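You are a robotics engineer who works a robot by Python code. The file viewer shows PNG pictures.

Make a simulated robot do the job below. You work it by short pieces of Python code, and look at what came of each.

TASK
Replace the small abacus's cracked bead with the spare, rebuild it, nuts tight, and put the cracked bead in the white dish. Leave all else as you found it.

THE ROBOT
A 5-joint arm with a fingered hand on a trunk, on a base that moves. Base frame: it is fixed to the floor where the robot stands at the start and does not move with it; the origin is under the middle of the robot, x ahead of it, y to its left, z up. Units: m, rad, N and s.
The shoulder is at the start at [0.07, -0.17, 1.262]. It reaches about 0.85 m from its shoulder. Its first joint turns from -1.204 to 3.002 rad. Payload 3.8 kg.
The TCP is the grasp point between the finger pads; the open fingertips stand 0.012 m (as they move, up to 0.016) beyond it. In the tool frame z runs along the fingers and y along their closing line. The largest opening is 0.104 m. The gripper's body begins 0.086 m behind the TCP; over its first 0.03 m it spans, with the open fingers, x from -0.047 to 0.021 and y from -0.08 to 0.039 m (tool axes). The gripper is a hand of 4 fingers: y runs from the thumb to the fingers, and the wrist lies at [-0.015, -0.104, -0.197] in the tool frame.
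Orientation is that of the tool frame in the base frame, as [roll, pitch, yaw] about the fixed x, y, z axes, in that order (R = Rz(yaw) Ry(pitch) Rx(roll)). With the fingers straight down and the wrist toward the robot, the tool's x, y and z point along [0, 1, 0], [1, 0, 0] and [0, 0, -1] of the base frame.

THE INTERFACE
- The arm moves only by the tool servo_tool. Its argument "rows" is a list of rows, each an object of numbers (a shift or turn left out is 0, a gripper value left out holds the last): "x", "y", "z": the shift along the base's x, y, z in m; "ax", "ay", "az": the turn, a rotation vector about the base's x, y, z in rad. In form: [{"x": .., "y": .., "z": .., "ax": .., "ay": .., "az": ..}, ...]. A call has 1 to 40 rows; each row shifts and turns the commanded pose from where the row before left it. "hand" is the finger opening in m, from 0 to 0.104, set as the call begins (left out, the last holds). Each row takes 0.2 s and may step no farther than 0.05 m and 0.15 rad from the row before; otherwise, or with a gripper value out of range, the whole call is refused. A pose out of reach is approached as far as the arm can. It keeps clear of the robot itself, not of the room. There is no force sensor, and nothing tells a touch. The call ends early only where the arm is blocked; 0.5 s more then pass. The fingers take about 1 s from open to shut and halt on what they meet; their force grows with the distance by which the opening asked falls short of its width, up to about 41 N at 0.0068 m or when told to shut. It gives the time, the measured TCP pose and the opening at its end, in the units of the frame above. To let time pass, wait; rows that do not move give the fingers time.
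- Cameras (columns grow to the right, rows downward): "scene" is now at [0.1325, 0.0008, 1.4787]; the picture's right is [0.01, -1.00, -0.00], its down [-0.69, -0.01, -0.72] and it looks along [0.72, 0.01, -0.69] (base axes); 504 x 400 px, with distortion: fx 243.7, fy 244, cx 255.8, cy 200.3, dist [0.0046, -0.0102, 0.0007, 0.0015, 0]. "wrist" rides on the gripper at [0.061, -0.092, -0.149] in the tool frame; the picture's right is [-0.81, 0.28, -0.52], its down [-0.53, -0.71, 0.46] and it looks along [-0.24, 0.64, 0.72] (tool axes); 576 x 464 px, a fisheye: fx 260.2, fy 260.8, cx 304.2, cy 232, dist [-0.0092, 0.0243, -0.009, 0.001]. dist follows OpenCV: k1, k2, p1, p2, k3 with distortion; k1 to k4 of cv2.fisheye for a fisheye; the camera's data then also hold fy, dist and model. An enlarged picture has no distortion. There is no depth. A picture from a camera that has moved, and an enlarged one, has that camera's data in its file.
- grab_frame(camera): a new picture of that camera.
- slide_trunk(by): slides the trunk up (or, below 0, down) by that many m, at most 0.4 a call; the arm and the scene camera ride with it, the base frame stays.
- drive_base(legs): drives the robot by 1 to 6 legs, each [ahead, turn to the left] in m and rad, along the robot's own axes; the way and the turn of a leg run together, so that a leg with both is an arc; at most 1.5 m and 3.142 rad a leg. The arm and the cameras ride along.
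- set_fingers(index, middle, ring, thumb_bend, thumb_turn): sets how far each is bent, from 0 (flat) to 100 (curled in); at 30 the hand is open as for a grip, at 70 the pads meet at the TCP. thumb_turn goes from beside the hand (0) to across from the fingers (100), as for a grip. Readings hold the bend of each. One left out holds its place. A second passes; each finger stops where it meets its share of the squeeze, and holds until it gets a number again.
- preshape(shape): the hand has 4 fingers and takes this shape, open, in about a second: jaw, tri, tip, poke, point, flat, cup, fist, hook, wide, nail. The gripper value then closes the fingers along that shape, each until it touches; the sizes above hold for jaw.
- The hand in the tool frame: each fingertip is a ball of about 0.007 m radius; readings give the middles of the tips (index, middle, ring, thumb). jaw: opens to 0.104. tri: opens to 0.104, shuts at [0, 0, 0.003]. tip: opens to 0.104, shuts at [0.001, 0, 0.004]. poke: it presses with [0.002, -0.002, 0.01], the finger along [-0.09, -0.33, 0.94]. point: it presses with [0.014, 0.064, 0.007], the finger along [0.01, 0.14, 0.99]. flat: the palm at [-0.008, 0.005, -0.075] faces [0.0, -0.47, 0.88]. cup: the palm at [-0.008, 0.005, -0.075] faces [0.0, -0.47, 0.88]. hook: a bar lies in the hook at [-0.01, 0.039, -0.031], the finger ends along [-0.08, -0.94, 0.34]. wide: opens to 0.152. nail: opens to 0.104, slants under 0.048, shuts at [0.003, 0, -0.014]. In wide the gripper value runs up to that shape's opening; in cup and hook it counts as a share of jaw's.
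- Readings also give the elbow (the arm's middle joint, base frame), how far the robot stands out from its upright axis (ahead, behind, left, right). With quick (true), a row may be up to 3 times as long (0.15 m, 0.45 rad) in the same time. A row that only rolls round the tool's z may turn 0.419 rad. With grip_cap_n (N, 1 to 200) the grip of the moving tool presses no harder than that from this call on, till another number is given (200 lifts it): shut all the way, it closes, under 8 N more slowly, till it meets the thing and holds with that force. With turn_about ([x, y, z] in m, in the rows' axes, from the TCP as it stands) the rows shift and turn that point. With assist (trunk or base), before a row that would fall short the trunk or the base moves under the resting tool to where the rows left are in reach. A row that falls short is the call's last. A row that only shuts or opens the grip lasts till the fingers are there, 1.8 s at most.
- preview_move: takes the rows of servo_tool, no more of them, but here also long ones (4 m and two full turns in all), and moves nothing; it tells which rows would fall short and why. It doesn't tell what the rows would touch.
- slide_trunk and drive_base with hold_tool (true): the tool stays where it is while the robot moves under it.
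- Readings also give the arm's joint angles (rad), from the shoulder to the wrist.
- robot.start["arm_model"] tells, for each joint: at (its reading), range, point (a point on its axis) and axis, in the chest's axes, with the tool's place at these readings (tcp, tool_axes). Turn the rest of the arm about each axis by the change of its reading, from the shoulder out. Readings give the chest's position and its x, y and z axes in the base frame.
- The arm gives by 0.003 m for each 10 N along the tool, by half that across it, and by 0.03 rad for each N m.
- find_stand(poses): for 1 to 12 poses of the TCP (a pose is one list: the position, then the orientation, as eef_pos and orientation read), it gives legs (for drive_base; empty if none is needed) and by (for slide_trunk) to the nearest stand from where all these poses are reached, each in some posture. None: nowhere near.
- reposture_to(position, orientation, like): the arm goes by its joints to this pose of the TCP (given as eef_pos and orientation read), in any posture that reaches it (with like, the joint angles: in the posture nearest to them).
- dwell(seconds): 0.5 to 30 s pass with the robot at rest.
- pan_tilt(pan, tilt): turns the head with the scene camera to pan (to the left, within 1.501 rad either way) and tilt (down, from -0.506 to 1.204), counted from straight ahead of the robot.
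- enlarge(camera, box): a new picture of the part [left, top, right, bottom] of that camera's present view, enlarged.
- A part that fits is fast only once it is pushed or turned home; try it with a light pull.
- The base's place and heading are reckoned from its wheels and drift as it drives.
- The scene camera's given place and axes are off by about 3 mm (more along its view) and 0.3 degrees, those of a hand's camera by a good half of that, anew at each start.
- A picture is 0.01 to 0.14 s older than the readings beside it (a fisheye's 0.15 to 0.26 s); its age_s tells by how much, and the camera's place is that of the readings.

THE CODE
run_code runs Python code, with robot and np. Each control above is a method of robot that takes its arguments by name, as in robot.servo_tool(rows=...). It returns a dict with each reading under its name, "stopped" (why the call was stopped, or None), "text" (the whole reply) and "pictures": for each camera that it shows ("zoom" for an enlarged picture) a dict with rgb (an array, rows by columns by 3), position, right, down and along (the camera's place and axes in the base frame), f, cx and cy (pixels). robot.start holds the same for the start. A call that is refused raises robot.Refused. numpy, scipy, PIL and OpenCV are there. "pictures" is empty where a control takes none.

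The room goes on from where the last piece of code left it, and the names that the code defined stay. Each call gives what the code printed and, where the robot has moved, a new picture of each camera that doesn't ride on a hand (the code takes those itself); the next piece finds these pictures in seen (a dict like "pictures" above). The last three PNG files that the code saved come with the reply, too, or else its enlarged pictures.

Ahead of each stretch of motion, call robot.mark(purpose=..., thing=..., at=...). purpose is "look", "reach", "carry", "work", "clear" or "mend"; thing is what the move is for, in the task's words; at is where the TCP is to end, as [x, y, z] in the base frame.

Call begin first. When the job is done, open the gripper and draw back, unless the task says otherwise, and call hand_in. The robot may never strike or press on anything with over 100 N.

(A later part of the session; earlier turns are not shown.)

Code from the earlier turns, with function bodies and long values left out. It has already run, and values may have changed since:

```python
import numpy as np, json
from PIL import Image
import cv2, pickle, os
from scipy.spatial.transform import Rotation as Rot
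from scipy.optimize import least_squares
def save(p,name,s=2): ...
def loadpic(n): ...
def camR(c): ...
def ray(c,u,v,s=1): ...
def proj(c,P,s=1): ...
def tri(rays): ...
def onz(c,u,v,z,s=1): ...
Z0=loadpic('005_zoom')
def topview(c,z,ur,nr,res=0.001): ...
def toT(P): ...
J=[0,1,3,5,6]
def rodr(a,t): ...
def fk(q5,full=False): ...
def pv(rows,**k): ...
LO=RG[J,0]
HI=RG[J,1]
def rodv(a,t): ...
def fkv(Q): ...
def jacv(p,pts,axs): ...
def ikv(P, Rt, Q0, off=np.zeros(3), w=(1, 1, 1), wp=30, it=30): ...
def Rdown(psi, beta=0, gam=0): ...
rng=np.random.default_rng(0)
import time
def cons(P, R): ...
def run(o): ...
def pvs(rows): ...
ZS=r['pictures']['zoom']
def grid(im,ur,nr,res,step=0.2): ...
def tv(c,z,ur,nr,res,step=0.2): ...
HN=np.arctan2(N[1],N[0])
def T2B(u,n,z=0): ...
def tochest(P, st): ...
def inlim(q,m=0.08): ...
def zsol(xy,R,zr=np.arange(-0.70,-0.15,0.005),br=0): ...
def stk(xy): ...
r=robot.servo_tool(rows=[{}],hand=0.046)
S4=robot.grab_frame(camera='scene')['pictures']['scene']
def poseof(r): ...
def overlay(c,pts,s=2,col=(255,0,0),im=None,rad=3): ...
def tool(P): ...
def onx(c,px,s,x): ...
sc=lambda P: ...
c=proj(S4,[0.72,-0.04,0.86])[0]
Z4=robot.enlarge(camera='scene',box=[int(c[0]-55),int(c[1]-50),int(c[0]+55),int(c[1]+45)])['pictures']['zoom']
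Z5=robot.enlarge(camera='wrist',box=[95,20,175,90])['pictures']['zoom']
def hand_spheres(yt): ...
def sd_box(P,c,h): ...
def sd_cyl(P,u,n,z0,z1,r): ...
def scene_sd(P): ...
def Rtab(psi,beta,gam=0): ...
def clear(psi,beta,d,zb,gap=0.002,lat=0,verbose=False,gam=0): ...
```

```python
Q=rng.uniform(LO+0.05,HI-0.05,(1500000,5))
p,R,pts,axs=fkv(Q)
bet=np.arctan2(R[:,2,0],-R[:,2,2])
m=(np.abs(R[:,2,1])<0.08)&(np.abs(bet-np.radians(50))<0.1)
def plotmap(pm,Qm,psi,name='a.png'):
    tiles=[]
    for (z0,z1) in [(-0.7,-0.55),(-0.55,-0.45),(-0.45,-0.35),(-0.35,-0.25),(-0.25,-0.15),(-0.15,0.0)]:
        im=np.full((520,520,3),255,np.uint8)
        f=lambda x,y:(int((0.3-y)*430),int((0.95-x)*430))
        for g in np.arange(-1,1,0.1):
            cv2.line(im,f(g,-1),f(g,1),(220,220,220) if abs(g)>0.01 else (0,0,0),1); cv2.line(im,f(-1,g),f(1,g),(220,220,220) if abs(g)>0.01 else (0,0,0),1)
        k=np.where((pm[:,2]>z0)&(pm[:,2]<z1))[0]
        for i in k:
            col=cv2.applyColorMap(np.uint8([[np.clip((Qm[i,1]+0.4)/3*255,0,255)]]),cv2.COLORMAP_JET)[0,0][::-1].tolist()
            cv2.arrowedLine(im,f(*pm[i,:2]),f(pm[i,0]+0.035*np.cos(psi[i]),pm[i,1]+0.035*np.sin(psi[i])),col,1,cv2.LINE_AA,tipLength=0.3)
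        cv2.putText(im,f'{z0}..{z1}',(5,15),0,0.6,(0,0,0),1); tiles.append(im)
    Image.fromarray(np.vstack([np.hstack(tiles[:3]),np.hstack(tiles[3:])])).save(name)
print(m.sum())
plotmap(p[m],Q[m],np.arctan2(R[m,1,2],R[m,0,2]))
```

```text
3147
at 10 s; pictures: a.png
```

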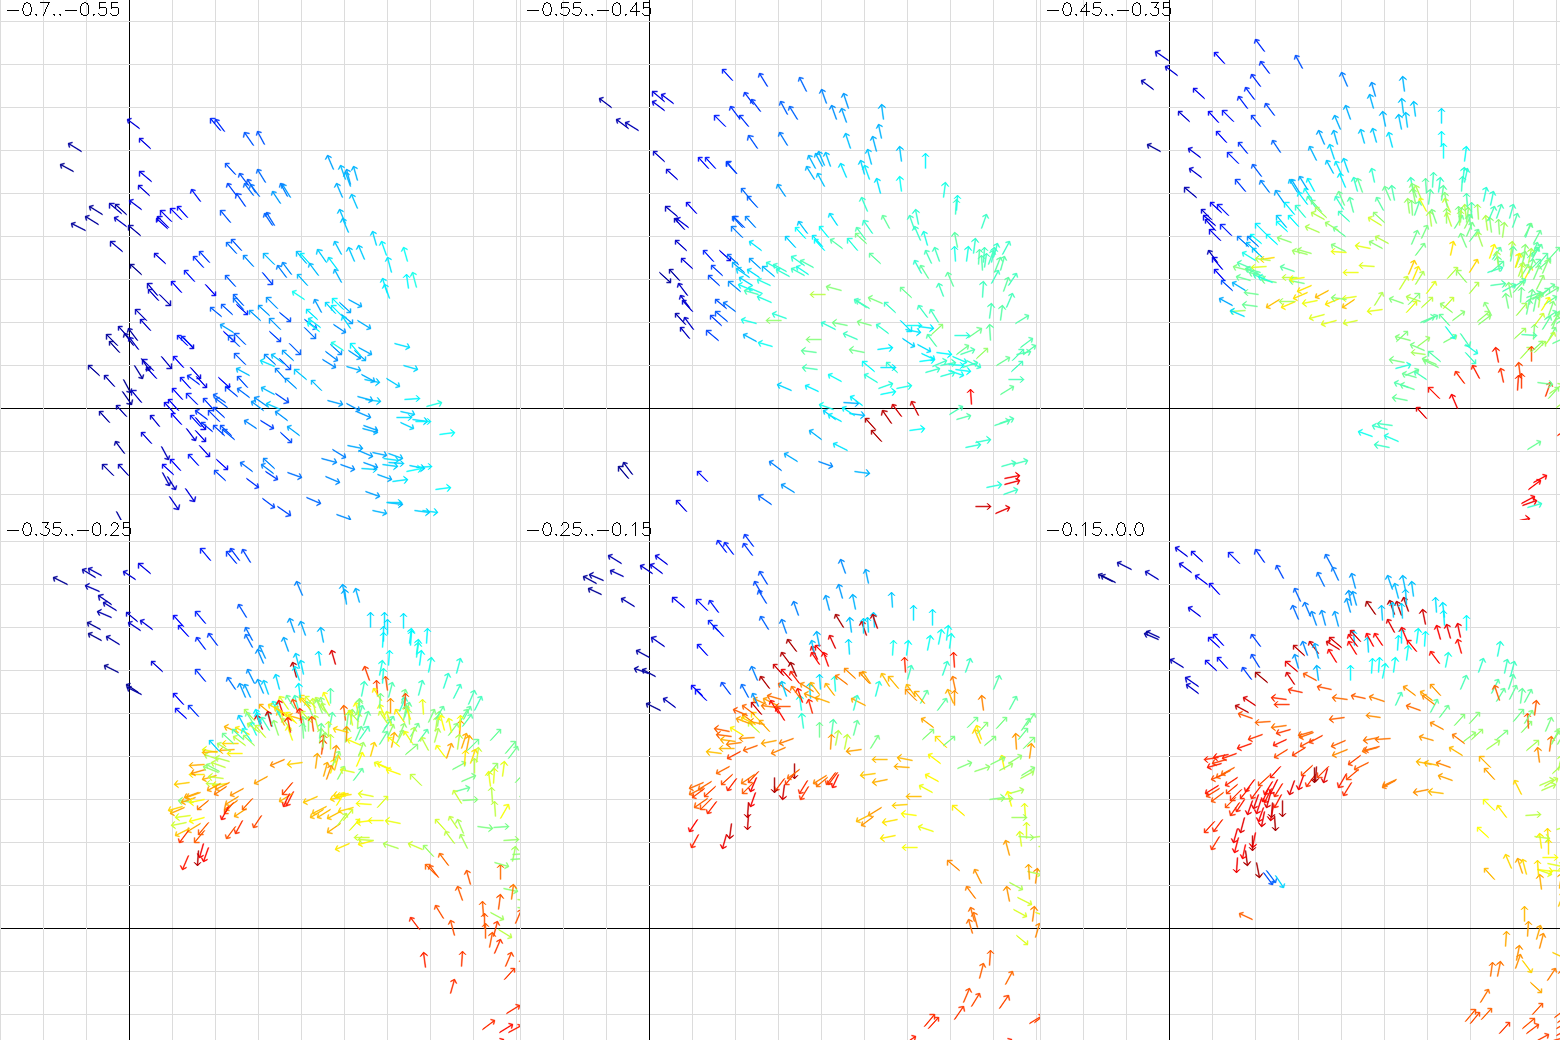

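```python
def zsol2(xy,R,zr=np.arange(-0.56,-0.12,0.005)):
    out=[]
    for br in (0,1,2,3): out+=zsol(xy,R,zr,br)
    return out
def stroke_at(xy,bmax=22,gmax=2,zr=np.arange(-0.53,-0.2,0.03)):
    ps=np.radians(np.arange(-130,130,5)); bs=np.radians(np.linspace(-bmax,bmax,7)); gs=np.radians([-gmax,gmax])
    key=(bmax,gmax)
    if key not in _RC: _RC[key]=np.array([[[Rdown(p,b,g) for g in gs] for b in bs] for p in ps]).reshape(len(ps),-1,3,3)
    Rr=_RC[key]
    P=np.c_[np.tile(xy,(len(zr),1)),zr][:,None,None,:]
    e,q=cons(P,np.broadcast_to(Rr,(len(zr),)+Rr.shape))[0]
    ok=inlim(q)&(q[...,2]>0.25); o=(np.where(ok,e,9).min(-1)<0)&(np.where(ok,e,-9).max(-1)>0)
    r=[run(np.r_[x,False]) for x in o]; i=int(np.argmax([a[0] for a in r]))
    return (r[i][0]-1)*5,round(float(zr[i]),2)
_RC={}
t=time.time()
for u in np.arange(-0.70,-0.44,0.04):
  for n in (-0.50,-0.45,-0.40):
    for h in np.radians(np.arange(-20,51,10)):
        st=(u,n,h)
        fr=zsol2(tochest((-0.045,-0.011),st),Rdown(-h-np.pi/2+np.radians(-6),np.radians(50)))
        if not fr: continue
        bar=zsol2(tochest((0,0),st),Rdown(-h))
        sh=np.array([0.07,-0.17])
        print(f'{u:.2f} {n:.2f} {np.degrees(h):.0f}','side',[(round(float(s[0]),2),s[1].round(1).tolist()) for s in fr],'bar',[round(float(s[0]),2) for s in bar],'nuts',stroke_at(tochest((-0.0925,0),st)),stroke_at(tochest((0.0925,0),st)),'dish',np.linalg.norm(tochest((0.055,0.165),st)-sh).round(2))
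print(time.time()-t)
```

```text
-0.70 -0.50 -20 side [(-0.34, [0.4, 0.5, 1.3, -0.8, 1.6])] bar [] nuts (-5, -0.53) (-5, -0.53) dish 0.87
-0.70 -0.50 0 side [(-0.4, [-0.1, 1.0, 1.3, -0.7, 2.4])] bar [] nuts (65, -0.23) (-5, -0.53) dish 0.83
-0.70 -0.45 -10 side [(-0.4, [0.0, 0.8, 1.4, -0.7, 2.1])] bar [] nuts (65, -0.2) (-5, -0.53) dish 0.81
-0.70 -0.40 -20 side [(-0.42, [0.1, 0.6, 1.4, -0.6, 1.9]), (-0.27, [-1.0, 2.2, 1.7, -0.8, -2.5])] bar [] nuts (55, -0.23) (-5, -0.53) dish 0.8
-0.70 -0.40 -10 side [(-0.38, [-0.2, 1.0, 1.6, -0.7, 2.4])] bar [-0.19] nuts (70, -0.26) (5, -0.2) dish 0.78
-0.66 -0.50 -20 side [(-0.27, [0.4, 0.5, 1.6, -1.1, 1.6])] bar [] nuts (-5, -0.53) (-5, -0.53) dish 0.85
-0.66 -0.50 -10 side [(-0.35, [0.2, 0.7, 1.5, -0.9, 2.0])] bar [] nuts (55, -0.23) (-5, -0.53) dish 0.82
-0.66 -0.45 -20 side [(-0.34, [0.2, 0.6, 1.6, -1.0, 1.8])] bar [] nuts (0, -0.23) (-5, -0.53) dish 0.81
-0.66 -0.45 -10 side [(-0.36, [-0.1, 0.9, 1.6, -0.9, 2.2])] bar [-0.18] nuts (65, -0.2) (0, -0.2) dish 0.79
-0.66 -0.40 -20 side [(-0.37, [0.0, 0.7, 1.7, -0.9, 1.9])] bar [] nuts (55, -0.26) (0, -0.2) dish 0.77
-0.66 -0.40 -10 side [(-0.35, [-0.3, 1.1, 1.8, -0.9, 2.5])] bar [-0.27] nuts (75, -0.2) (60, -0.2) dish 0.75
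-0.62 -0.50 -20 side [(-0.18, [0.5, 0.5, 1.8, -1.4, 1.6])] bar [] nuts (-5, -0.53) (-5, -0.53) dish 0.82
-0.62 -0.50 -10 side [(-0.3, [0.1, 0.7, 1.7, -1.1, 2.0])] bar [-0.13] nuts (55, -0.23) (-5, -0.53) dish 0.8
-0.62 -0.50 0 side [(-0.34, [-0.2, 1.1, 1.7, -1.0, 2.5])] bar [-0.27] nuts (70, -0.26) (25, -0.2) dish 0.78
-0.62 -0.45 -20 side [(-0.28, [0.2, 0.6, 1.8, -1.2, 1.8])] bar [] nuts (-5, -0.53) (0, -0.2) dish 0.78
-0.62 -0.45 -10 side [(-0.33, [-0.1, 0.9, 1.8, -1.1, 2.2])] bar [-0.24] nuts (65, -0.23) (55, -0.2) dish 0.76
-0.62 -0.40 -20 side [(-0.32, [0.0, 0.7, 1.9, -1.1, 2.0])] bar [-0.17] nuts (55, -0.2) (30, -0.2) dish 0.74
-0.62 -0.40 -10 side [(-0.32, [-0.4, 1.2, 2.0, -1.0, 2.6])] bar [-0.31] nuts (80, -0.2) (65, -0.2) dish 0.72
-0.58 -0.50 -10 side [(-0.26, [0.2, 0.7, 1.9, -1.3, 2.0])] bar [-0.2] nuts (55, -0.26) (20, -0.2) dish 0.77
-0.58 -0.50 0 side [(-0.32, [-0.2, 1.1, 1.9, -1.2, 2.5])] bar [-0.31] nuts (75, -0.2) (60, -0.23) dish 0.76
-0.58 -0.45 -20 side [(-0.21, [0.3, 0.5, 2.1, -1.5, 1.7])] bar [] nuts (-5, -0.53) (0, -0.23) dish 0.76
-0.58 -0.45 -10 side [(-0.29, [-0.1, 0.9, 2.0, -1.3, 2.2])] bar [-0.27] nuts (65, -0.23) (60, -0.2) dish 0.73
-0.58 -0.40 -20 side [(-0.27, [0.0, 0.7, 2.1, -1.3, 1.9])] bar [-0.21] nuts (50, -0.2) (55, -0.23) dish 0.72
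-0.54 -0.50 -10 side [(-0.19, [0.3, 0.7, 2.1, -1.6, 1.9])] bar [-0.23] nuts (50, -0.23) (55, -0.2) dish 0.75
-0.54 -0.50 0 side [(-0.29, [-0.2, 1.0, 2.0, -1.3, 2.5])] bar [-0.33] nuts (75, -0.23) (65, -0.23) dish 0.73
-0.54 -0.45 -10 side [(-0.25, [0.0, 0.8, 2.2, -1.5, 2.1])] bar [-0.29] nuts (65, -0.2) (60, -0.23) dish 0.71
-0.54 -0.45 0 side [(-0.3, [-0.5, 1.3, 2.1, -1.3, 2.9])] bar [-0.37] nuts (95, -0.29) (70, -0.26) dish 0.69
-0.54 -0.40 -20 side [(-0.21, [0.2, 0.6, 2.3, -1.6, 1.8])] bar [-0.23] nuts (45, -0.2) (55, -0.23) dish 0.69
-0.54 -0.40 -10 side [(-0.27, [-0.3, 1.1, 2.3, -1.4, 2.5])] bar [-0.34] nuts (90, -0.23) (70, -0.23) dish 0.67
-0.50 -0.50 0 side [(-0.25, [-0.1, 1.0, 2.2, -1.6, 2.3])] bar [-0.34] nuts (75, -0.2) (70, -0.2) dish 0.71
-0.50 -0.45 -10 side [(-0.19, [0.2, 0.7, 2.3, -1.8, 2.0])] bar [-0.3] nuts (60, -0.2) (65, -0.2) dish 0.69
-0.50 -0.45 0 side [(-0.28, [-0.4, 1.2, 2.3, -1.5, 2.7])] bar [-0.38] nuts (95, -0.29) (70, -0.29) dish 0.67
-0.50 -0.40 -10 side [(-0.24, [-0.1, 0.9, 2.4, -1.6, 2.3])] bar [-0.35] nuts (85, -0.23) (70, -0.26) dish 0.65
-0.46 -0.50 0 side [(-0.19, [0.1, 0.8, 2.3, -1.8, 2.1])] bar [-0.35] nuts (75, -0.2) (65, -0.26) dish 0.69
-0.46 -0.50 10 side [(-0.3, [-0.5, 1.2, 2.2, -1.6, 2.9])] bar [-0.41] nuts (90, -0.32) (75, -0.29) dish 0.67
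-0.46 -0.50 20 side [(-0.36, [-1.0, 1.5, 2.1, -1.5, -2.7])] bar [-0.47] nuts (85, -0.44) (75, -0.32) dish 0.66
-0.46 -0.45 0 side [(-0.23, [-0.2, 1.0, 2.4, -1.7, 2.5])] bar [-0.38] nuts (95, -0.29) (75, -0.26) dish 0.65
-0.46 -0.45 10 side [(-0.32, [-0.9, 1.6, 2.3, -1.6, -2.9])] bar [-0.45] nuts (90, -0.41) (80, -0.29) dish 0.63
3.99530291557312
at 10 s; pictures: none, as the robot has not moved
```

```python
PIN=np.array([0.0002,-0.0005,0.0035])
LOG=[]
class St: pass
S=St()
def upd(r):
    S.r=r; S.p,S.R=poseof(r); S.q=np.array(r['joint angles'])[J]
    S.cp=np.array(r['chest position']); cR=np.array(r['chest axes']).T
    u,s,vt=np.linalg.svd(cR); S.cR=u@vt
    S.tips=np.array(r['fingertips']); S.open=r['opening']
    LOG.append((S.q.copy(),S.cR.T@(S.p-S.cp),S.cR.T@S.R))
    return r
def ang(R): return np.array([np.arctan2(R[1,1],R[0,1]),np.arctan2(R[2,0],-R[2,2]),-np.arcsin(R[2,1])])  # psi,beta,gamma
def wrap(a): return (a+np.pi)%(2*np.pi)-np.pi
def fkb(q,dz=0,ch=None):
    cp,cR=ch if ch is not None else (S.cp,S.cR)
    p,R=fk(q); return cp+cR@p+np.array([0,0,dz]),cR@R
def ik(P,q0,psi=None,beta=None,gam=0.0,dz=0.0,freez=False,off=PIN,ch=None,w=(1,1,1),reg=1e-4):
    def res(x):
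        p,R=fkb(x[:5],x[5] if freez else dz,ch); a=ang(R)
        e=list((p+R@off-P)*100)
        if psi is not None: e.append(w[0]*wrap(a[0]-psi))
        if beta is not None: e.append(w[1]*(a[1]-beta))
        if gam is not None: e.append(w[2]*(a[2]-gam))
        return np.r_[e,reg*(x[:5]-q0)]
    x0=np.clip(q0,LO+0.021,HI-0.021); lo=LO+0.02; hi=HI-0.02
    if freez: x0=np.r_[x0,dz]; lo=np.r_[lo,-1]; hi=np.r_[hi,1]
    s=least_squares(res,x0,bounds=(lo,hi),xtol=1e-10,ftol=1e-12,max_nfev=150)
    return s.x[:5],(s.x[5] if freez else dz),np.abs(s.fun[:-5]).max()
def ikall(P,n=30,**k):
    out=[]
    for i in range(n):
        q,dz,e=ik(P,rng.uniform(LO,HI),**k)
        if e<2e-3 and not any(np.abs(q-o[0]).max()<0.05 for o in out): out.append((q,dz))
    return out
upd(r) if 'eef_pos' in r else None
S.cmd=(S.p.copy(),S.R.copy())
print(S.p,fkb(S.q)[0])
def chest_for(h,z=1.26): return (np.array([0,0,z]),rodr(np.array([0,0,1.]),HN+h))
D=np.radians
for h in (4,8,12,16):
    st=(-0.488,-0.533,D(h)); hh=D(h)
    fr=zsol2(tochest((-0.045,-0.011),st),Rdown(-hh-np.pi/2+D(-6),D(48)))
    print(h,'side',[(round(float(s[0]),2),s[1].round(2).tolist()) for s in fr],'bar',[(round(float(s[0]),2),s[1].round(2).tolist()) for s in zsol2(tochest((0,0),st),Rdown(-hh))],stroke_at(tochest((-0.0925,0),st)),stroke_at(tochest((0.0925,0),st)))
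SP=onz(ZS,505,381,0.7785,2); print(SP,toT(SP))
for h in (45,55,65,75):
    for cz in (1.16,1.26,1.36):
        print(h,cz,[(q.round(2).tolist(),np.degrees(ang(fkb(q,0,chest_for(D(h),cz))[1])[0]-HN).round()) for q,_ in ikall(SP,n=10,beta=D(48),ch=chest_for(D(h),cz))])
```

```text
[ 0.4708 -0.3889  0.9034] [ 0.4706 -0.3883  0.9024]
4 side [(-0.26, [-0.04, 0.93, 2.1, -1.57, 2.33])] bar [(-0.34, [-0.95, 2.02, 1.45, 0.07, 2.08])] (75, -0.23) (65, -0.23)
8 side [(-0.3, [-0.24, 1.05, 2.05, -1.48, 2.57])] bar [(-0.37, [-0.96, 1.9, 1.42, 0.06, 2.01])] (95, -0.2) (70, -0.26)
12 side [(-0.33, [-0.42, 1.16, 2.01, -1.41, 2.8])] bar [(-0.4, [-0.96, 1.78, 1.39, 0.06, 1.95])] (90, -0.26) (70, -0.32)
16 side [] bar [(-0.42, [-0.96, 1.66, 1.34, 0.07, 1.89])] (80, -0.32) (70, -0.29)
[0.0979 0.4017 0.7785] [-0.7367 -0.2023  0.7785]
45 1.16 []
45 1.26 [([-0.48, -0.26, 1.97, -0.49, 0.8], np.float64(2.0))]
45 1.36 [([-0.37, -0.17, 1.55, -0.17, 0.89], np.float64(3.0))]
55 1.16 [([-0.52, -0.01, 2.37, -0.85, 1.07], np.float64(10.0))]
55 1.26 [([-0.52, -0.0, 2.02, -0.49, 1.07], np.float64(10.0))]
55 1.36 [([-0.42, -0.0, 1.6, -0.17, 1.07], np.float64(10.0))]
65 1.16 [([-0.66, 0.52, 2.38, -0.69, 1.56], np.float64(24.0))]
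65 1.26 [([-0.61, 0.29, 2.03, -0.41, 1.35], np.float64(21.0))]
65 1.36 [([-0.5, 0.18, 1.61, -0.11, 1.26], np.float64(20.0))]
75 1.16 [([-0.88, 1.41, 1.98, 0.27, 1.91], np.float64(78.0))]
75 1.26 [([-0.75, 0.64, 1.96, -0.16, 1.62], np.float64(40.0))]
75 1.36 [([-0.59, 0.36, 1.59, 0.01, 1.43], np.float64(31.0))]
at 10 s; pictures: none, as the robot has not moved
```

```python
def trace(P,ch,q0,dz=0,bmax=D(25),step=D(5),gam=0.0):
    # follow the yaw both ways from the level pose q0; returns list of (psi,beta,q)
    ps0=ang(fkb(q0,dz,ch)[1])[0]; out=[(ps0,0.0,q0)]
    for sg in (1,-1):
        q=q0; ps=ps0
        for i in range(30):
            ps+=sg*step; q2,_,e=ik(P,q,psi=ps,gam=gam,dz=dz,ch=ch)
            b=ang(fkb(q2,dz,ch)[1])[1]
            if e>2e-3 or abs(b)>bmax or np.abs(q2-q).max()>0.4: break
            q=q2; out.append((ps,b,q))
    return sorted(out,key=lambda t:t[0])
qs=np.array([-0.96,1.8,1.4,0.06,1.95])
for h in (8,12):
  for nm,u in (('L',-0.0925),('R',0.0925)):
    P=T2B(u,0,0.941)
    for cz in (1.16,1.22,1.28,1.34,1.40,1.46):
        ch=chest_for(D(h),cz)
        for q,_ in ikall(P,n=6,beta=0,ch=ch):
            tr=trace(P,ch,q)
            print(h,nm,cz,'psi',np.degrees([tr[0][0]-HN,tr[-1][0]-HN]).round(),'beta',np.degrees([t[1] for t in tr[::3]]).round().tolist(),tr[0][2].round(1).tolist(),tr[-1][2].round(1).tolist())
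```

```text
8 L 1.16 psi [ 34. 114.] beta [22.0, 15.0, 8.0, 2.0, -4.0, -12.0] [-0.7, 2.0, 1.2, 1.0, 2.0] [-0.9, 2.2, 1.1, 1.4, 0.5]
8 L 1.22 psi [18. 98.] beta [24.0, 15.0, 7.0, 0.0, -8.0, -18.0] [-0.8, 1.9, 1.3, 0.7, 2.1] [-0.8, 2.0, 1.3, 1.0, 0.5]
8 L 1.28 psi [-1. 69.] beta [21.0, 12.0, 3.0, -6.0, -15.0] [-0.8, 1.8, 1.5, 0.2, 2.2] [-0.8, 1.9, 1.6, 0.4, 0.8]
8 L 1.28 psi [-92. -27.] beta [15.0, 0.0, -8.0, -15.0, -22.0] [0.2, 0.7, 1.9, -1.9, 1.7] [0.2, 0.7, 1.8, -1.7, 0.4]
8 L 1.34 psi [-85. -20.] beta [18.0, 0.0, -8.0, -15.0, -22.0] [0.1, 0.7, 1.8, -1.6, 1.8] [0.1, 0.6, 1.8, -1.5, 0.4]
8 L 1.4 psi [-70. -15.] beta [8.0, -3.0, -11.0, -18.0] [0.1, 0.6, 1.6, -1.5, 1.4] [0.1, 0.6, 1.6, -1.2, 0.4]
8 L 1.46 psi [-65.  -5.] beta [19.0, 0.0, -9.0, -16.0, -24.0] [-0.0, 0.6, 1.5, -1.0, 1.6] [0.0, 0.5, 1.5, -1.0, 0.2]
8 R 1.16 psi [-6. 64.] beta [22.0, 11.0, 3.0, -5.0, -14.0] [-0.8, 1.8, 0.8, 1.0, 2.3] [-0.8, 1.9, 0.8, 1.2, 0.9]
8 R 1.16 psi [-104.  -59.] beta [0.0, -8.0, -16.0, -24.0] [0.8, 0.9, 1.2, -2.0, 1.3] [0.7, 0.9, 1.3, -1.8, 0.5]
8 R 1.22 psi [-128.  -63.] beta [16.0, 3.0, -5.0, -13.0, -20.0] [0.6, 0.9, 1.2, -1.9, 1.9] [0.6, 0.9, 1.2, -1.7, 0.6]
8 R 1.28 psi [-33.  32.] beta [22.0, 10.0, 0.0, -9.0, -19.0] [-0.9, 1.7, 1.1, 0.3, 2.5] [-0.8, 1.8, 1.2, 0.3, 1.2]
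8 R 1.28 psi [-128.  -58.] beta [19.0, 3.0, -5.0, -12.0, -19.0] [0.5, 0.8, 1.2, -1.8, 2.0] [0.5, 0.8, 1.2, -1.6, 0.6]
8 R 1.34 psi [-119.  -54.] beta [11.0, 0.0, -8.0, -14.0, -21.0] [0.5, 0.8, 1.0, -1.6, 1.8] [0.4, 0.8, 1.1, -1.4, 0.6]
8 R 1.4 psi [-109.  -44.] beta [12.0, 0.0, -8.0, -15.0, -22.0] [0.4, 0.7, 0.9, -1.4, 1.8] [0.4, 0.8, 1.0, -1.1, 0.6]
8 R 1.46 psi [-96. -36.] beta [12.0, 0.0, -8.0, -16.0, -23.0] [0.4, 0.7, 0.8, -1.0, 1.7] [0.4, 0.7, 0.8, -0.8, 0.5]
12 L 1.22 psi [ 29. 114.] beta [25.0, 16.0, 10.0, 4.0, -2.0, -8.0] [-0.8, 1.9, 1.2, 0.9, 1.9] [-1.0, 2.1, 1.1, 1.3, 0.4]
12 L 1.28 psi [15. 90.] beta [22.0, 13.0, 5.0, -2.0, -11.0, -22.0] [-0.8, 1.8, 1.3, 0.6, 2.0] [-0.9, 1.9, 1.3, 0.8, 0.6]
12 L 1.34 psi [-98. -28.] beta [14.0, -3.0, -9.0, -15.0, -21.0] [0.1, 0.7, 1.7, -1.9, 1.9] [0.1, 0.7, 1.8, -1.6, 0.6]
12 L 1.4 psi [-84. -19.] beta [11.0, -3.0, -10.0, -16.0, -22.0] [0.0, 0.7, 1.6, -1.6, 1.7] [0.0, 0.7, 1.7, -1.3, 0.5]
12 L 1.4 psi [-175. -155.] beta [4.0, -5.0] [1.0, 0.5, 0.2, -1.8, 2.8] [0.8, 0.5, 0.5, -1.9, 2.4]
12 L 1.46 psi [-69.  -9.] beta [10.0, -3.0, -10.0, -17.0, -24.0] [-0.0, 0.6, 1.5, -1.2, 1.6] [-0.0, 0.6, 1.5, -1.0, 0.4]
12 R 1.16 psi [-0. 70.] beta [21.0, 11.0, 3.0, -5.0, -14.0] [-0.8, 1.8, 0.6, 1.1, 2.2] [-0.8, 1.8, 0.6, 1.3, 0.8]
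12 R 1.22 psi [-10.  65.] beta [23.0, 12.0, 3.0, -5.0, -14.0, -24.0] [-0.8, 1.7, 0.8, 0.8, 2.3] [-0.8, 1.7, 0.8, 1.1, 0.8]
12 R 1.22 psi [-132.  -72.] beta [6.0, -3.0, -10.0, -17.0, -24.0] [0.7, 0.9, 1.0, -2.0, 1.8] [0.6, 0.9, 1.1, -1.8, 0.7]
12 R 1.28 psi [-143.  -73.] beta [18.0, 3.0, -5.0, -12.0, -18.0] [0.6, 0.9, 1.0, -1.9, 2.2] [0.5, 0.9, 1.0, -1.6, 0.8]
12 R 1.28 psi [-22.  48.] beta [21.0, 9.0, 0.0, -8.0, -17.0] [-0.9, 1.7, 1.0, 0.5, 2.3] [-0.8, 1.7, 1.0, 0.7, 0.9]
12 R 1.34 psi [-138.  -63.] beta [20.0, 3.0, -5.0, -12.0, -18.0, -25.0] [0.5, 0.8, 1.0, -1.7, 2.3] [0.4, 0.8, 1.0, -1.4, 0.8]
12 R 1.4 psi [-122.  -52.] beta [10.0, 0.0, -7.0, -14.0, -21.0] [0.5, 0.8, 0.7, -1.4, 1.9] [0.3, 0.8, 0.9, -1.2, 0.7]
12 R 1.46 psi [-106.  -41.] beta [10.0, 0.0, -8.0, -15.0, -22.0] [0.4, 0.7, 0.6, -1.1, 1.8] [0.3, 0.8, 0.8, -0.9, 0.6]
at 10 s; pictures: none, as the robot has not moved
```

```python
h=D(10)
def show(P,cz,beta,q0,gam=0.0):
    ch=chest_for(h,cz); q,_,e=ik(P,q0,beta=beta,gam=gam,ch=ch)
    if e>2e-3: return '   ---  '
    return f"{np.degrees(wrap(ang(fkb(q,0,ch)[1])[0]-HN)):4.0f}({q[1]:.1f})"
for nm,beta,q0,czs in (('down',0,np.array([-0.96,1.5,1.5,0.06,1.95]),(1.22,1.28,1.34)),('side',D(48),np.array([-0.4,1.1,2.0,-1.3,2.6]),(1.08,1.14,1.2,1.26))):
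    for cz in czs:
        print(nm,cz)
        for n in (-0.14,-0.20,-0.26,-0.31):
            print('  n',n,' '.join(show(T2B(u,n,0.778),cz,beta,q0) for u in (-0.26,-0.2,-0.14,-0.08,-0.02,0.04,0.09)))
for b in (0,20,48):
  for cz in (1.0,1.1,1.2):
    ch=chest_for(h,cz)
    for q,_ in ikall(T2B(0.055,0.16,0.79),n=6,beta=D(b),ch=ch):
        _,_,pts,_=fk(q,True); print('dish',b,cz,q.round(2),'elbow',toT(ch[0]+ch[1]@pts[2]).round(2),'wrist',toT(ch[0]+ch[1]@pts[3]).round(2))
```

```text
down 1.22
  n -0.14  -20(0.5)    ---     68(1.8)   67(1.7)   54(1.6)   37(1.5)   19(1.5)
  n -0.2  -11(0.7)    ---      ---      ---      ---     61(1.6)   40(1.5)
  n -0.26    ---      ---      ---      ---      ---      ---      ---  
  n -0.31    ---      ---      ---      ---      ---      ---      ---  
down 1.28
  n -0.14  -13(0.5)  -25(0.6)  -45(0.7)    ---      ---      ---      ---  
  n -0.2   -6(0.5)   -8(0.8)   29(1.3)   41(1.4)   36(1.4)   23(1.3)    8(1.3)
  n -0.26    8(0.7)   37(1.2)    ---      ---      ---     41(1.3)   25(1.2)
  n -0.31   23(0.8)    ---      ---      ---      ---      ---     34(1.2)
down 1.34
  n -0.14   -9(0.4)  -18(0.5)  -29(0.7)  -49(0.7)    ---      ---      ---  
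  n -0.2   -4(0.4)   -9(0.6)  -12(0.8)  -14(0.9)  -18(1.0)    ---      ---  
  n -0.26    4(0.5)    5(0.7)   12(0.9)   17(1.0)   16(1.1)    7(1.1)  -54(1.1)
  n -0.31   11(0.5)   17(0.7)   26(1.0)   31(1.1)   28(1.1)   19(1.1)    6(1.0)
side 1.08
  n -0.14    ---      ---      ---      ---      ---      ---      ---  
  n -0.2    ---      ---      ---      ---      ---      ---      ---  
  n -0.26    ---      ---      ---      ---      ---      ---      ---  
  n -0.31    ---      ---      ---      ---      ---      ---      ---  
side 1.14
  n -0.14    ---      ---      ---      ---      ---      ---      ---  
  n -0.2    ---      ---      ---      ---      ---      ---      ---  
  n -0.26    ---      ---      ---      ---      ---      ---      ---  
  n -0.31    ---      ---      ---      ---      ---      ---      ---  
side 1.2
  n -0.14   -8(1.1)    ---      ---      ---      ---      ---      ---  
  n -0.2    ---      ---      ---      ---      ---      ---      ---  
  n -0.26    ---      ---      ---      ---      ---      ---      ---  
  n -0.31    ---      ---      ---      ---      ---      ---      ---  
side 1.26
  n -0.14  -26(0.7)  -20(0.9)    ---      ---      ---      ---      ---  
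  n -0.2  -15(0.8)   -8(1.0)    ---      ---      ---      ---      ---  
  n -0.26   -5(0.9)    ---      ---      ---      ---      ---      ---  
  n -0.31    ---      ---      ---      ---      ---      ---      ---  
dish 0 1.0 [ 1.14  0.76  0.67 -1.34  0.5 ] elbow [-0.14 -0.16  0.92] wrist [-0.02  0.09  0.99]
dish 0 1.1 [ 1.04  0.72  0.5  -1.1   0.59] elbow [-0.15 -0.16  1.  ] wrist [-0.02  0.09  0.99]
dish 20 1.0 [ 0.94  0.79  0.95 -1.44  1.23] elbow [-0.13 -0.19  0.88] wrist [-0.04  0.07  0.97]
dish 20 1.1 [ 0.8   0.74  0.82 -1.22  1.34] elbow [-0.14 -0.2   0.95] wrist [-0.04  0.07  0.97]
dish 20 1.2 [ 0.83  0.68  0.44 -0.81  1.25] elbow [-0.16 -0.19  1.04] wrist [-0.03  0.06  0.97]
dish 48 1.0 [ 0.55  0.87  1.32 -1.29  1.95] elbow [-0.1  -0.25  0.83] wrist [-0.07  0.02  0.91]
dish 48 1.1 [ 0.41  0.82  1.17 -0.97  1.99] elbow [-0.11 -0.27  0.9 ] wrist [-0.06  0.01  0.91]
dish 48 1.2 [ 0.42  0.73  0.82 -0.54  1.88] elbow [-0.13 -0.27  0.98] wrist [-0.03 -0.01  0.91]
at 10 s; pictures: none, as the robot has not moved
```

```python
PS=np.radians(np.arange(-180,181,2))
_R2={}
def yawsols(u,n,z,cz,beta,h,st0=(-0.488,-0.533),gam=0.0):
    key=(round(beta,4),round(gam,4))
    if key not in _R2: _R2[key]=np.array([Rdown(p,beta,gam) for p in PS])
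    Rr=_R2[key]; P=np.r_[tochest((u,n),(st0[0],st0[1],h)),z-cz]-Rr@PIN
    out=[]
    for e,q in cons(P,Rr):
        ok=inlim(q)
        for i in np.where((e[:-1]*e[1:]<0)&ok[:-1]&ok[1:]&(np.abs(np.diff(q,axis=0)).max(1)<0.5))[0]:
            out.append((int(round(np.degrees(wrap(PS[i]+h)))),q[i]))
    return out
for cz in (1.1,1.2,1.26,1.32,1.38,1.44):
    print('side',cz)
    for n in (-0.14,-0.20,-0.26,-0.31):
        print('  n',n,' | '.join(f"{','.join(f'{a}({q[1]:.1f})' for a,q in yawsols(u,n,0.778,cz,D(48),h)):17s}" for u in (-0.32,-0.26,-0.2,-0.14,-0.08,-0.02,0.04,0.09)))
```

```text
side 1.1
  n -0.14 22(1.6)           | 34(1.7)           | 36(1.7)           | 34(1.7)           | 26(1.6),-102(1.5) | 14(1.5)           | 0(1.4)            | -14(1.4)         
  n -0.2 44(1.8)           | 58(1.9)           |                   |                   |                   | 28(1.6)           | 10(1.4)           | -6(1.3)          
  n -0.26 66(2.0)           |                   |                   |                   |                   |                   | 20(1.4)           | 0(1.3)           
  n -0.31                   |                   |                   |                   |                   |                   |                   | 2(1.3)           
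side 1.2
  n -0.14 -28(0.7)          | -8(1.1)           | 0(1.3)            | 0(1.3)            | -4(1.3)           | -10(1.2)          | -20(1.2)          | -32(1.1)         
  n -0.2 -10(0.9)          | 8(1.3)            | 14(1.3)           | 14(1.4)           | 8(1.3)            | 0(1.2)            | -12(1.2)          | -24(1.1)         
  n -0.26 6(1.1)            |                   |                   |                   | 18(1.3)           | 8(1.2)            | -6(1.2),-134(1.1) | -20(1.1)         
  n -0.31                   |                   |                   |                   |                   | 12(1.2)           | -4(1.1)           | -18(1.1)         
side 1.26
  n -0.14 -32(0.5)          | -28(0.7)          | -20(0.9)          | -18(1.0)          | -20(1.0)          | -26(1.0)          | -34(1.0)          | -42(1.0)         
  n -0.2 -26(0.5)          | -16(0.8)          | -8(1.0)           | -8(1.1)           | -10(1.1)          | -16(1.1)          | -26(1.0)          | -36(1.0)         
  n -0.26 -18(0.6)          | -6(0.9)           | 0(1.0)            | 2(1.1)            | -2(1.1)           | -10(1.0)          | -22(1.0)          | -32(1.0)         
  n -0.31                   |                   |                   |                   | 2(1.1)            | -6(1.0)           | -18(1.0),-160(0.8) | -32(0.9),-148(0.9)
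side 1.32
  n -0.14 -36(0.3)          | -34(0.5)          | -32(0.7)          | -32(0.8)          | -34(0.8)          | -38(0.9)          | -46(0.9)          | -54(0.9)         
  n -0.2 -32(0.3)          | -28(0.5)          | -24(0.7)          | -24(0.8)          | -26(0.8)          | -30(0.9)          | -40(0.8)          | -48(0.9)         
  n -0.26 -28(0.3)          | -22(0.6)          | -18(0.7)          | -18(0.8)          | -20(0.8)          | -26(0.8)          | -34(0.8),170(0.6) | -46(0.8),156(0.7),174(0.7)
  n -0.31 -26(0.3)          | -18(0.6)          | -14(0.7)          | -14(0.8)          | -16(0.8)          | -22(0.8)          | -32(0.8),-178(0.6) | -46(0.8),-170(0.7)
side 1.38
  n -0.14 -38(0.2)          | -38(0.4)          | -38(0.5)          | -40(0.6)          | -42(0.7)          | -48(0.7)          | -56(0.7)          |                  
  n -0.2 -34(0.3)          | -34(0.4)          | -34(0.5)          | -34(0.6)          | -36(0.7)          | -42(0.7)          | -52(0.7)          |                  
  n -0.26 -32(0.2)          | -30(0.4)          | -30(0.5)          | -30(0.6)          | -32(0.7)          | -38(0.7)          | -50(0.7)          |                  
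  n -0.31 -32(0.2)          | -28(0.4)          | -26(0.5)          | -26(0.6)          | -30(0.6)          | -36(0.7),164(0.5) | 166(0.5)          |                  
side 1.44
  n -0.14 -38(0.2)          | -40(0.3)          | -42(0.4)          | -46(0.4)          | -50(0.5)          |                   |                   |                  
  n -0.2 -36(0.2)          | -38(0.3)          | -38(0.4)          | -42(0.5)          | -46(0.5)          |                   |                   |                  
  n -0.26 -36(0.2)          | -36(0.3)          | -36(0.4)          | -38(0.5)          | -42(0.5)          |                   |                   |                  
  n -0.31 -34(0.2)          | -34(0.3)          | -34(0.4),148(0.2) | -36(0.4),150(0.3) | -42(0.5)          |                   |                   |
at 10 s; pictures: none, as the robot has not moved
```

```python
def rowsfor(poses):
    rows=[]; p0,R0=S.cmd
    for p,R in poses:
        d=p-p0; a=Rot.from_matrix(R@R0.T).as_rotvec()
        rows.append(dict(x=float(d[0]),y=float(d[1]),z=float(d[2]),ax=float(a[0]),ay=float(a[1]),az=float(a[2]))); p0,R0=p,R
    return rows
def timepath(Qd,vs=0.035,va=0.12,vq=0.2,ease=True):
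    # Qd dense joint path -> joint rows, eased at both ends
    Qd=np.array(Qd); p,R,_,_=fkv(Qd)
    ds=np.maximum.reduce([np.linalg.norm(np.diff(p,axis=0),axis=1)/vs,Rot.from_matrix(R[1:]@R[:-1].transpose(0,2,1)).magnitude()/va,np.abs(np.diff(Qd,axis=0)).max(1)/vq])
    s=np.r_[0,np.cumsum(ds)]; Ltot=s[-1]
    if Ltot<1e-6: return [Qd[-1]]
    if Ltot<=1.0 or not ease: w=np.ones(int(np.ceil(Ltot)))
    else:
        n=int(np.ceil(Ltot+1.0)); w=np.ones(n); w[0]=0.55; w[-1]=0.45
    t=np.cumsum(w)/w.sum()*Ltot
    return [np.array([np.interp(x,s,Qd[:,k]) for k in range(5)]) for x in t]
def jline(*qs,n=40):
    out=[np.array(qs[0])]
    for a,b in zip(qs[:-1],qs[1:]): out+=[a+(b-a)*t for t in np.linspace(0,1,n+1)[1:]]
    return np.array(out)
def smooth(Qd,k=15):
    Qd=np.array(Qd); Pd=np.r_[2*Qd[0]-Qd[k:0:-1],Qd,2*Qd[-1]-Qd[-2:-k-2:-1]]; w=np.hanning(2*k+1); w/=w.sum()
    return np.stack([np.convolve(Pd[:,i],w,'valid') for i in range(5)],1)
def report(r,tag=''):
    ep=(S.p-S.cmd[0])*1000; er=np.degrees(Rot.from_matrix(S.R@S.cmd[1].T).as_rotvec())
    print(tag,'t',r['time'],'stopped',r['stopped'],'err mm',ep.round(1),'deg',er.round(2),'q',S.q,'open',S.open)
def runq(Qr,prev=True,tag='',**k):
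    poses=[fkb(q) for q in Qr]; rows=rowsfor(poses)
    if prev:
        t=robot.preview_move(rows=rows[:40])['text']
        if not t.startswith('every row'): print('PREVIEW',t[:500]); raise RuntimeError('preview')
    for i in range(0,len(rows),40):
        r=upd(robot.servo_tool(rows=rows[i:i+40],**(k if i==0 else {})))
        if r['stopped']: break
    S.cmd=poses[-1]; S.qc=np.array(Qr[-1]); report(r,tag)
    if r['stopped']: print(r['text']); raise RuntimeError('stopped')
    return r
S.qc=S.q.copy()
hS=D(65); chS=chest_for(hS,S.cp[2])
qg,_,e=ik(SP,np.array([-0.61,0.29,2.03,-0.41,1.35]),beta=D(48),ch=chS)
qp,_,e2=ik(SP+[0,0,0.075],qg,beta=D(48),ch=chS); print(qg,qp,e,e2)
Qd=jline(S.q,qp); Qr=timepath(Qd); print(len(Qr))
for q in Qr[::2]:
    p_,R_=fkb(q); print(toT(p_).round(3),np.degrees(ang(R_)).round())
print(robot.preview_move(rows=rowsfor([fkb(q) for q in Qr]))['text'])
```

```text
[-0.6145  0.29    2.0324 -0.4088  1.3546] [-0.6563  0.4454  2.2957 -0.6231  1.4902] 4.7151060833527936e-11 4.366374127253379e-09
11
[ 0.104 -0.429  0.895] [-3.  2. -1.]
[ 0.066 -0.462  0.866] [-11.  11.  -3.]
[ 0.018 -0.466  0.844] [-20.  21.  -3.]
[-0.033 -0.446  0.833] [-28.  31.  -3.]
[-0.079 -0.409  0.84 ] [-36.  41.  -2.]
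[-0.106 -0.376  0.856] [-42.  48.   0.]
every row is in reach
fingertips at the last pose, as now bent (base frame): [[0.388, -0.214, 0.853], [0.333, -0.224, 0.881], [0.32, -0.235, 0.874], [0.342, -0.174, 0.854]]
at 10 s; pictures: scene
```

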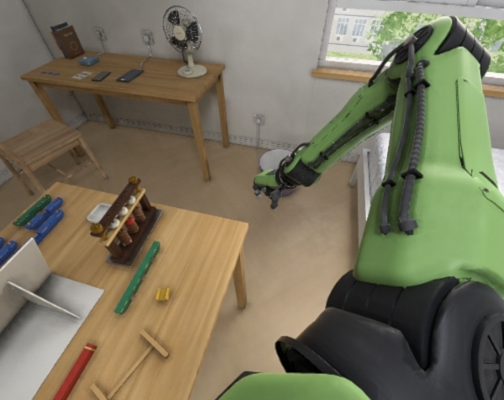

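```python
robot.mark(purpose='reach',thing='spare bead',at=[float(x) for x in SP])
r=runq(Qr,prev=False,tag='in')
print(qp, S.p-fkb(S.q)[0])
```

```text
in t 10.9 stopped None err mm [  67.3 -193.5   25.6] deg [-39.05  15.88  32.57] q [-0.881  1.848  1.976 -0.389  2.011] open 0.0441
[-0.6563  0.4454  2.2957 -0.6231  1.4902] [-0.0009  0.0007 -0.0004]
at 11 s; pictures: scene
```

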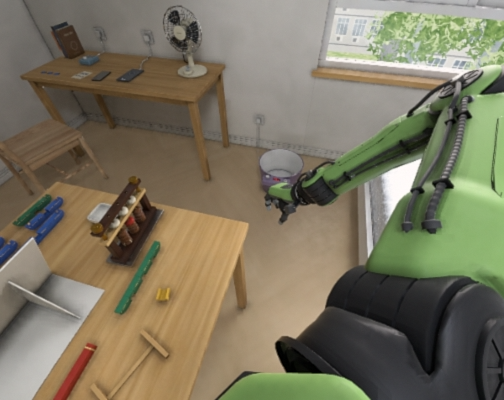

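```python
print(r['text']); print(np.array(Qr)); 
for q in Qr[:3]: print(fkb(q)[0])
print(S.p)
```

```text
time: 10.9
eef_pos: [0.4305, -0.3899, 0.8812]
orientation: [3.113, -0.113, 1.453]
opening: 0.0441
shape: tip
bend: [52.0, 93.0, 95.0, 53.0, 100.0]
fingertips: [[0.0002, 0.0298, 0.0037], [-0.0087, -0.0036, -0.0474], [-0.0251, -0.0074, -0.0554], [0.0001, -0.0315, 0.003]]
joint angles: [-0.881, 1.848, 0.0, 1.976, 0.0, -0.389, 2.011]
elbow: [0.1609, -0.4949, 1.2985]
out of reach, approached as far as the arm can: row 3 (row 3: the arm can't take that pose from this posture; short by 0.029 m and 0.105 rad)
joints allow a turn about the tool's z of: [0.0, -0.175]
trunk travel left (down, up): [-0.714, 0.226]
robot x, y, heading: [0.0028, -0.0006, -0.002]
stands out: [0.482, 0.272, 0.309, 0.568]
chest position: [0.0015, 0.0001, 1.2609]
chest axes: [[1.0, 0.0002, -0.0007], [-0.0002, 1.0, -0.0002], [0.0007, 0.0002, 1.0]]
head pan, tilt: [-0.7, 0.852]
[[-0.9099  2.0163  1.9327 -0.3559  2.0751]
 [-0.8825  1.8465  1.9719 -0.3848  2.0119]
 [-0.8552  1.6777  2.0109 -0.4135  1.949 ]
 [-0.8281  1.5098  2.0497 -0.4421  1.8865]
 [-0.8012  1.3429  2.0883 -0.4705  1.8244]
 [-0.7744  1.1768  2.1267 -0.4987  1.7625]
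 [-0.7477  1.0115  2.1649 -0.5268  1.701 ]
 [-0.7211  0.8468  2.2029 -0.5548  1.6396]
 [-0.6946  0.6827  2.2408 -0.5827  1.5785]
 [-0.6682  0.519   2.2787 -0.6106  1.5176]
 [-0.6563  0.4454  2.2957 -0.6231  1.4902]]
[ 0.4571 -0.3919  0.8952]
[ 0.4311 -0.3917  0.8808]
[ 0.408  -0.3838  0.8668]
[ 0.4305 -0.3899  0.8812]
at 11 s; pictures: none, as the robot has not moved
```

```python
S.cmd=(S.p.copy(),S.R.copy())
def normal(q):
    p,R,pts,axs=fkv(q[None]); Jm=jacv(p,pts,axs)[0]
    u,s,vt=np.linalg.svd(Jm); n=u[:,5]; n=n/np.linalg.norm(n[:3]); return n,s
def okrows(rows):
    t=robot.preview_move(rows=rows)['text']; return t.startswith('every row'),t
def band(Qr):
    base=[fkb(q) for q in Qr]; n,_=normal(Qr[-1]); nb=S.cR@n[:3]; out=[]
    for sg in (1,-1):
        lo,hi=0,0.012
        for _ in range(6):
            m=(lo+hi)/2
            ok,_t=okrows(rowsfor(base+[(base[-1][0]+sg*m*nb,base[-1][1])]))
            if ok: lo=m
            else: hi=m
        out.append(sg*(lo+hi)/2*1000)
    return np.round(out,1),n.round(2)
t=time.time()
Qd=jline(S.q,qp); Qr=timepath(Qd,vq=0.1,vs=0.025,va=0.08); print(len(Qr),okrows(rowsfor([fkb(q) for q in Qr]))[1][:200])
for k in (1,3,6,10,len(Qr)): print(k,Qr[k-1].round(2),band(Qr[:k]),normal(Qr[k-1])[1].round(3))
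print(time.time()-t)
```

```text
16 every row is in reach
fingertips at the last pose, as now bent (base frame): [[0.387, -0.217, 0.855], [0.332, -0.227, 0.883], [0.319, -0.238, 0.876], [0.341, -0.177, 0.856]]
1 [-0.87  1.8   1.99 -0.4   1.99] (array([ 1.8, -4.4]), array([-0.56, -0.3 ,  0.77,  0.02,  0.06,  0.01])) [1.549 1.422 1.07  0.189 0.161]
3 [-0.84  1.61  2.03 -0.43  1.92] (array([ 4.8, -1.2]), array([ 0.61,  0.35, -0.71, -0.04,  0.01, -0.02])) [1.508 1.423 1.121 0.189 0.156]
6 [-0.8   1.33  2.09 -0.48  1.82] (array([ 4.6, -1.8]), array([ 0.7 ,  0.4 , -0.6 , -0.03,  0.11, -0.01])) [1.549 1.422 1.06  0.19  0.149]
10 [-0.74  0.95  2.18 -0.54  1.68] (array([ 5.9, -1.8]), array([ 0.79,  0.43, -0.42,  0.02,  0.22,  0.06])) [1.681 1.419 0.834 0.19  0.14 ]
16 [-0.66  0.45  2.3  -0.62  1.49] (array([  4.6, -11.9]), array([-0.84, -0.51,  0.18, -0.19, -0.29, -0.34])) [1.815 1.416 0.458 0.19  0.128]
15.427507400512695
at 11 s; pictures: scene
```

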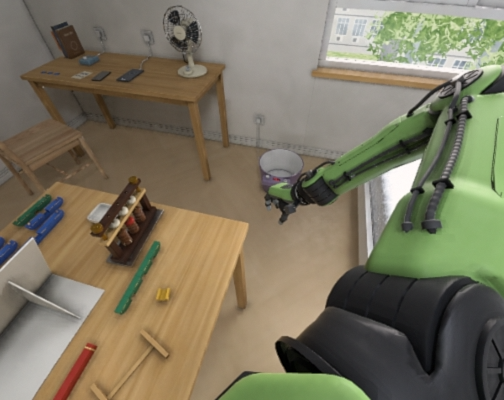

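```python
def band2(Qr,it=6,mx=0.0096):
    base=[fkb(q) for q in Qr]; n,_=normal(Qr[-1]); nb=S.cR@n[:3]; out=[]
    if not okrows(rowsfor(base))[0]: return None
    for sg in (1,-1):
        lo,hi=0,mx
        for _ in range(it):
            m=(lo+hi)/2
            ok,_t=okrows(rowsfor(base+[(base[-1][0]+sg*m*nb,base[-1][1])]))
            if ok: lo=m
            else: hi=m
        out.append(sg*(lo+hi)/2)
    return np.array(out),n
tg=[[-0.8,1.9,1.3,0.7,2.1],[-0.8,2.0,1.3,0.9,0.6],[-0.85,1.7,1.1,0.3,2.5],[-0.8,1.8,1.0,0.5,1.0],[-0.3,1.1,2.0,-1.45,2.65],[-0.96,1.8,1.4,0.06,1.95],
    [-0.6,1.1,1.4,0.0,1.5],[-0.6,1.0,1.3,0.4,2.6],[-0.9,2.3,1.9,0.3,1.0],[-0.2,1.0,1.3,-1.0,1.5],[-0.9,1.4,0.7,1.2,1.5],[-0.7,0.9,2.0,-0.4,1.6],[-0.5,2.2,1.5,-0.6,2.2],[-1.0,1.5,2.2,-0.8,2.6],[-0.3,1.4,0.8,-0.3,2.0]]
BD=[]; t=time.time()
for q in tg:
    Qr_=timepath(jline(S.q,np.array(q)),vs=0.04,va=0.13,vq=0.2); b=band2(Qr_)
    print(q,len(Qr_),None if b is None else ((b[0]*1000).round(1),b[1].round(2)))
    if b is not None: BD.append((np.array(q),b[0],b[1]))
print(time.time()-t)
```

```text
[-0.8, 1.9, 1.3, 0.7, 2.1] 7 (array([ 3.8, -3.1]), array([-0.79,  0.32,  0.53, -0.16, -0.02, -0.1 ]))
[-0.8, 2.0, 1.3, 0.9, 0.6] 14 (array([ 2.3, -4.7]), array([-0.85,  0.27,  0.46, -0.17, -0.04, -0.07]))
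[-0.85, 1.7, 1.1, 0.3, 2.5] 9 (array([ 2.8, -3.7]), array([ 0.6 , -0.54, -0.59,  0.09, -0.02,  0.08]))
[-0.8, 1.8, 1.0, 0.5, 1.0] 10 (array([ 2.6, -3.7]), array([ 0.64, -0.61, -0.47,  0.1 , -0.  ,  0.07]))
[-0.3, 1.1, 2.0, -1.45, 2.65] 16 (array([ 4.6, -9.5]), array([-0.43, -0.53,  0.73,  0.37,  0.14,  0.12]))
[-0.96, 1.8, 1.4, 0.06, 1.95] 6 (array([ 2.8, -3.4]), array([ 0.59, -0.27, -0.76,  0.06, -0.04,  0.04]))
[-0.6, 1.1, 1.4, 0.0, 1.5] 7 (array([ 4. , -4.1]), array([ 0.76, -0.28, -0.59,  0.11,  0.19,  0.09]))
[-0.6, 1.0, 1.3, 0.4, 2.6] 13 (array([ 5.3, -2.6]), array([ 0.63, -0.28, -0.72,  0.1 ,  0.07,  0.18]))
[-0.9, 2.3, 1.9, 0.3, 1.0] 14 (array([ 0.5, -5.9]), array([-0.68, -0.42,  0.6 , -0.1 , -0.02, -0.01]))
[-0.2, 1.0, 1.3, -1.0, 1.5] 12 (array([ 7.7, -9.5]), array([-0.42, -0.23,  0.88,  0.52,  0.07,  0.06]))
[-0.9, 1.4, 0.7, 1.2, 1.5] 11 (array([ 2.2, -5.5]), array([ 0.23, -0.81, -0.54,  0.19,  0.01,  0.12]))
[-0.7, 0.9, 2.0, -0.4, 1.6] 6 (array([ 5.3, -4. ]), array([ 0.84,  0.27, -0.48,  0.07,  0.25,  0.12]))
[-0.5, 2.2, 1.5, -0.6, 2.2] 14 (array([ 9.5, -9.5]), array([ 0.24, -0.56, -0.8 , -0.22, -0.46,  0.43]))
[-1.0, 1.5, 2.2, -0.8, 2.6] 9 (array([ 0.8, -5.6]), array([-0.52, -0.5 ,  0.7 ,  0.09, -0.05,  0.06]))
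[-0.3, 1.4, 0.8, -0.3, 2.0] 16 (array([ 3.7, -5.9]), array([ 0.64, -0.77,  0.03,  0.26,  0.16, -0.07]))
45.32329702377319
at 11 s; pictures: scene
```

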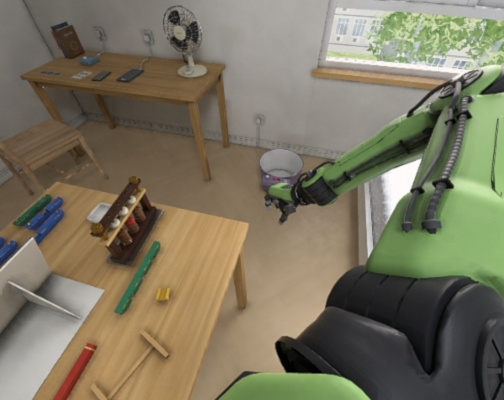

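```python
A=[];y=[]
for q,b,n in BD:
    if np.abs(b).max()>0.009: continue
    p_,R_=fk(q); A.append(np.r_[n[:3],n[3:]@R_]); y.append(-b.mean())
A=np.array(A); y=np.array(y)
lam=np.diag([0.05,0.05,0.05,0.02,0.02,0.02])
d=np.linalg.lstsq(np.r_[A,lam],np.r_[y,np.zeros(6)],rcond=None)[0]
print(d*1000,((A@d-y)*1000).round(2))
print('measured - row2',S.p-np.array([0.4291,-0.3918,0.8798]))
for q,p_,R_ in LOG: 
    pf,Rf=fk(q); print(((p_-pf)*1000).round(2),np.degrees(Rot.from_matrix(Rf.T@R_).as_rotvec()).round(2))
```

```text
[ -0.5442  -1.9907   1.07     1.5956  -8.943  -22.3682] [-0.16 -0.07  0.32 -0.27 -0.56  0.08  0.52 -0.48 -0.14 -0.52  0.21 -0.04]
measured - row2 [0.0014 0.0019 0.0014]
[ 0.19 -0.6   1.03] [-0.04 -0.01  0.05]
[-0.9   0.72 -0.4 ] [ 0.13 -0.08  0.06]
at 11 s; pictures: none, as the robot has not moved
```

```python
lam=np.diag([0.05,0.05,0.05,0.15,0.15,0.15])
d=np.linalg.lstsq(np.r_[A,lam],np.r_[y,np.zeros(6)],rcond=None)[0]
print(d*1000,((A@d-y)*1000).round(2))
S.cmd=(S.p+d[:3],S.R@Rot.from_rotvec(d[3:]).as_matrix())
Qr=timepath(jline(S.q,qp),vq=0.13,vs=0.03,va=0.1); print(len(Qr))
def report(r,tag=''):
    ep=(S.p-S.cmd[0])*1000; er=np.degrees(Rot.from_matrix(S.R@S.cmd[1].T).as_rotvec())
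    print(tag,'t',r['time'],'stopped',r['stopped'],'err mm',ep.round(1),'deg',er.round(2),'q',S.q,'open',S.open,'chest',S.cp)
    for l in r['text'].split('\n'):
        if l.startswith('out of reach') or 'block' in l or 'short' in l: print('  !!',l)
r=runq(Qr,tag='in'); print(r['text']); print(qp, S.p-fkb(S.q)[0])
```

```text
[-0.7686 -1.9585  1.0227  2.1737  2.3652 -2.9477] [ 0.15 -0.35  0.07 -0.21 -0.78 -0.01  0.84 -0.61  0.02 -0.58  0.18  0.01]
12
in t 13.8 stopped None err mm [-0.5  1.4  1.7] deg [-0.08  0.01 -0.09] q [-0.654  0.44   2.299 -0.63   1.484] open 0.0441 chest [-0.0008 -0.0006  1.2607]
time: 13.8
eef_pos: [0.3643, -0.1952, 0.8579]
orientation: [3.141, -0.836, 0.843]
opening: 0.0441
shape: tip
bend: [52.0, 93.0, 95.0, 53.0, 100.0]
fingertips: [[0.0002, 0.0298, 0.0037], [-0.0087, -0.0036, -0.0474], [-0.0251, -0.0074, -0.0554], [0.0001, -0.0315, 0.003]]
joint angles: [-0.654, 0.44, 0.0, 2.299, 0.0, -0.63, 1.484]
elbow: [-0.0959, -0.3145, 1.0025]
joints allow a turn about the tool's z of: [0.175, -0.349]
trunk travel left (down, up): [-0.714, 0.226]
robot x, y, heading: [0.0028, -0.0006, -0.002]
stands out: [0.4, 0.272, 0.309, 0.383]
chest position: [-0.0008, -0.0006, 1.2607]
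chest axes: [[1.0, 0.0, 0.0], [0.0, 1.0, 0.0004], [0.0, -0.0004, 1.0]]
head pan, tilt: [-0.7, 0.852]
[-0.6563  0.4454  2.2957 -0.6231  1.4902] [0.0012 0.0012 0.0012]
at 14 s; pictures: scene
```

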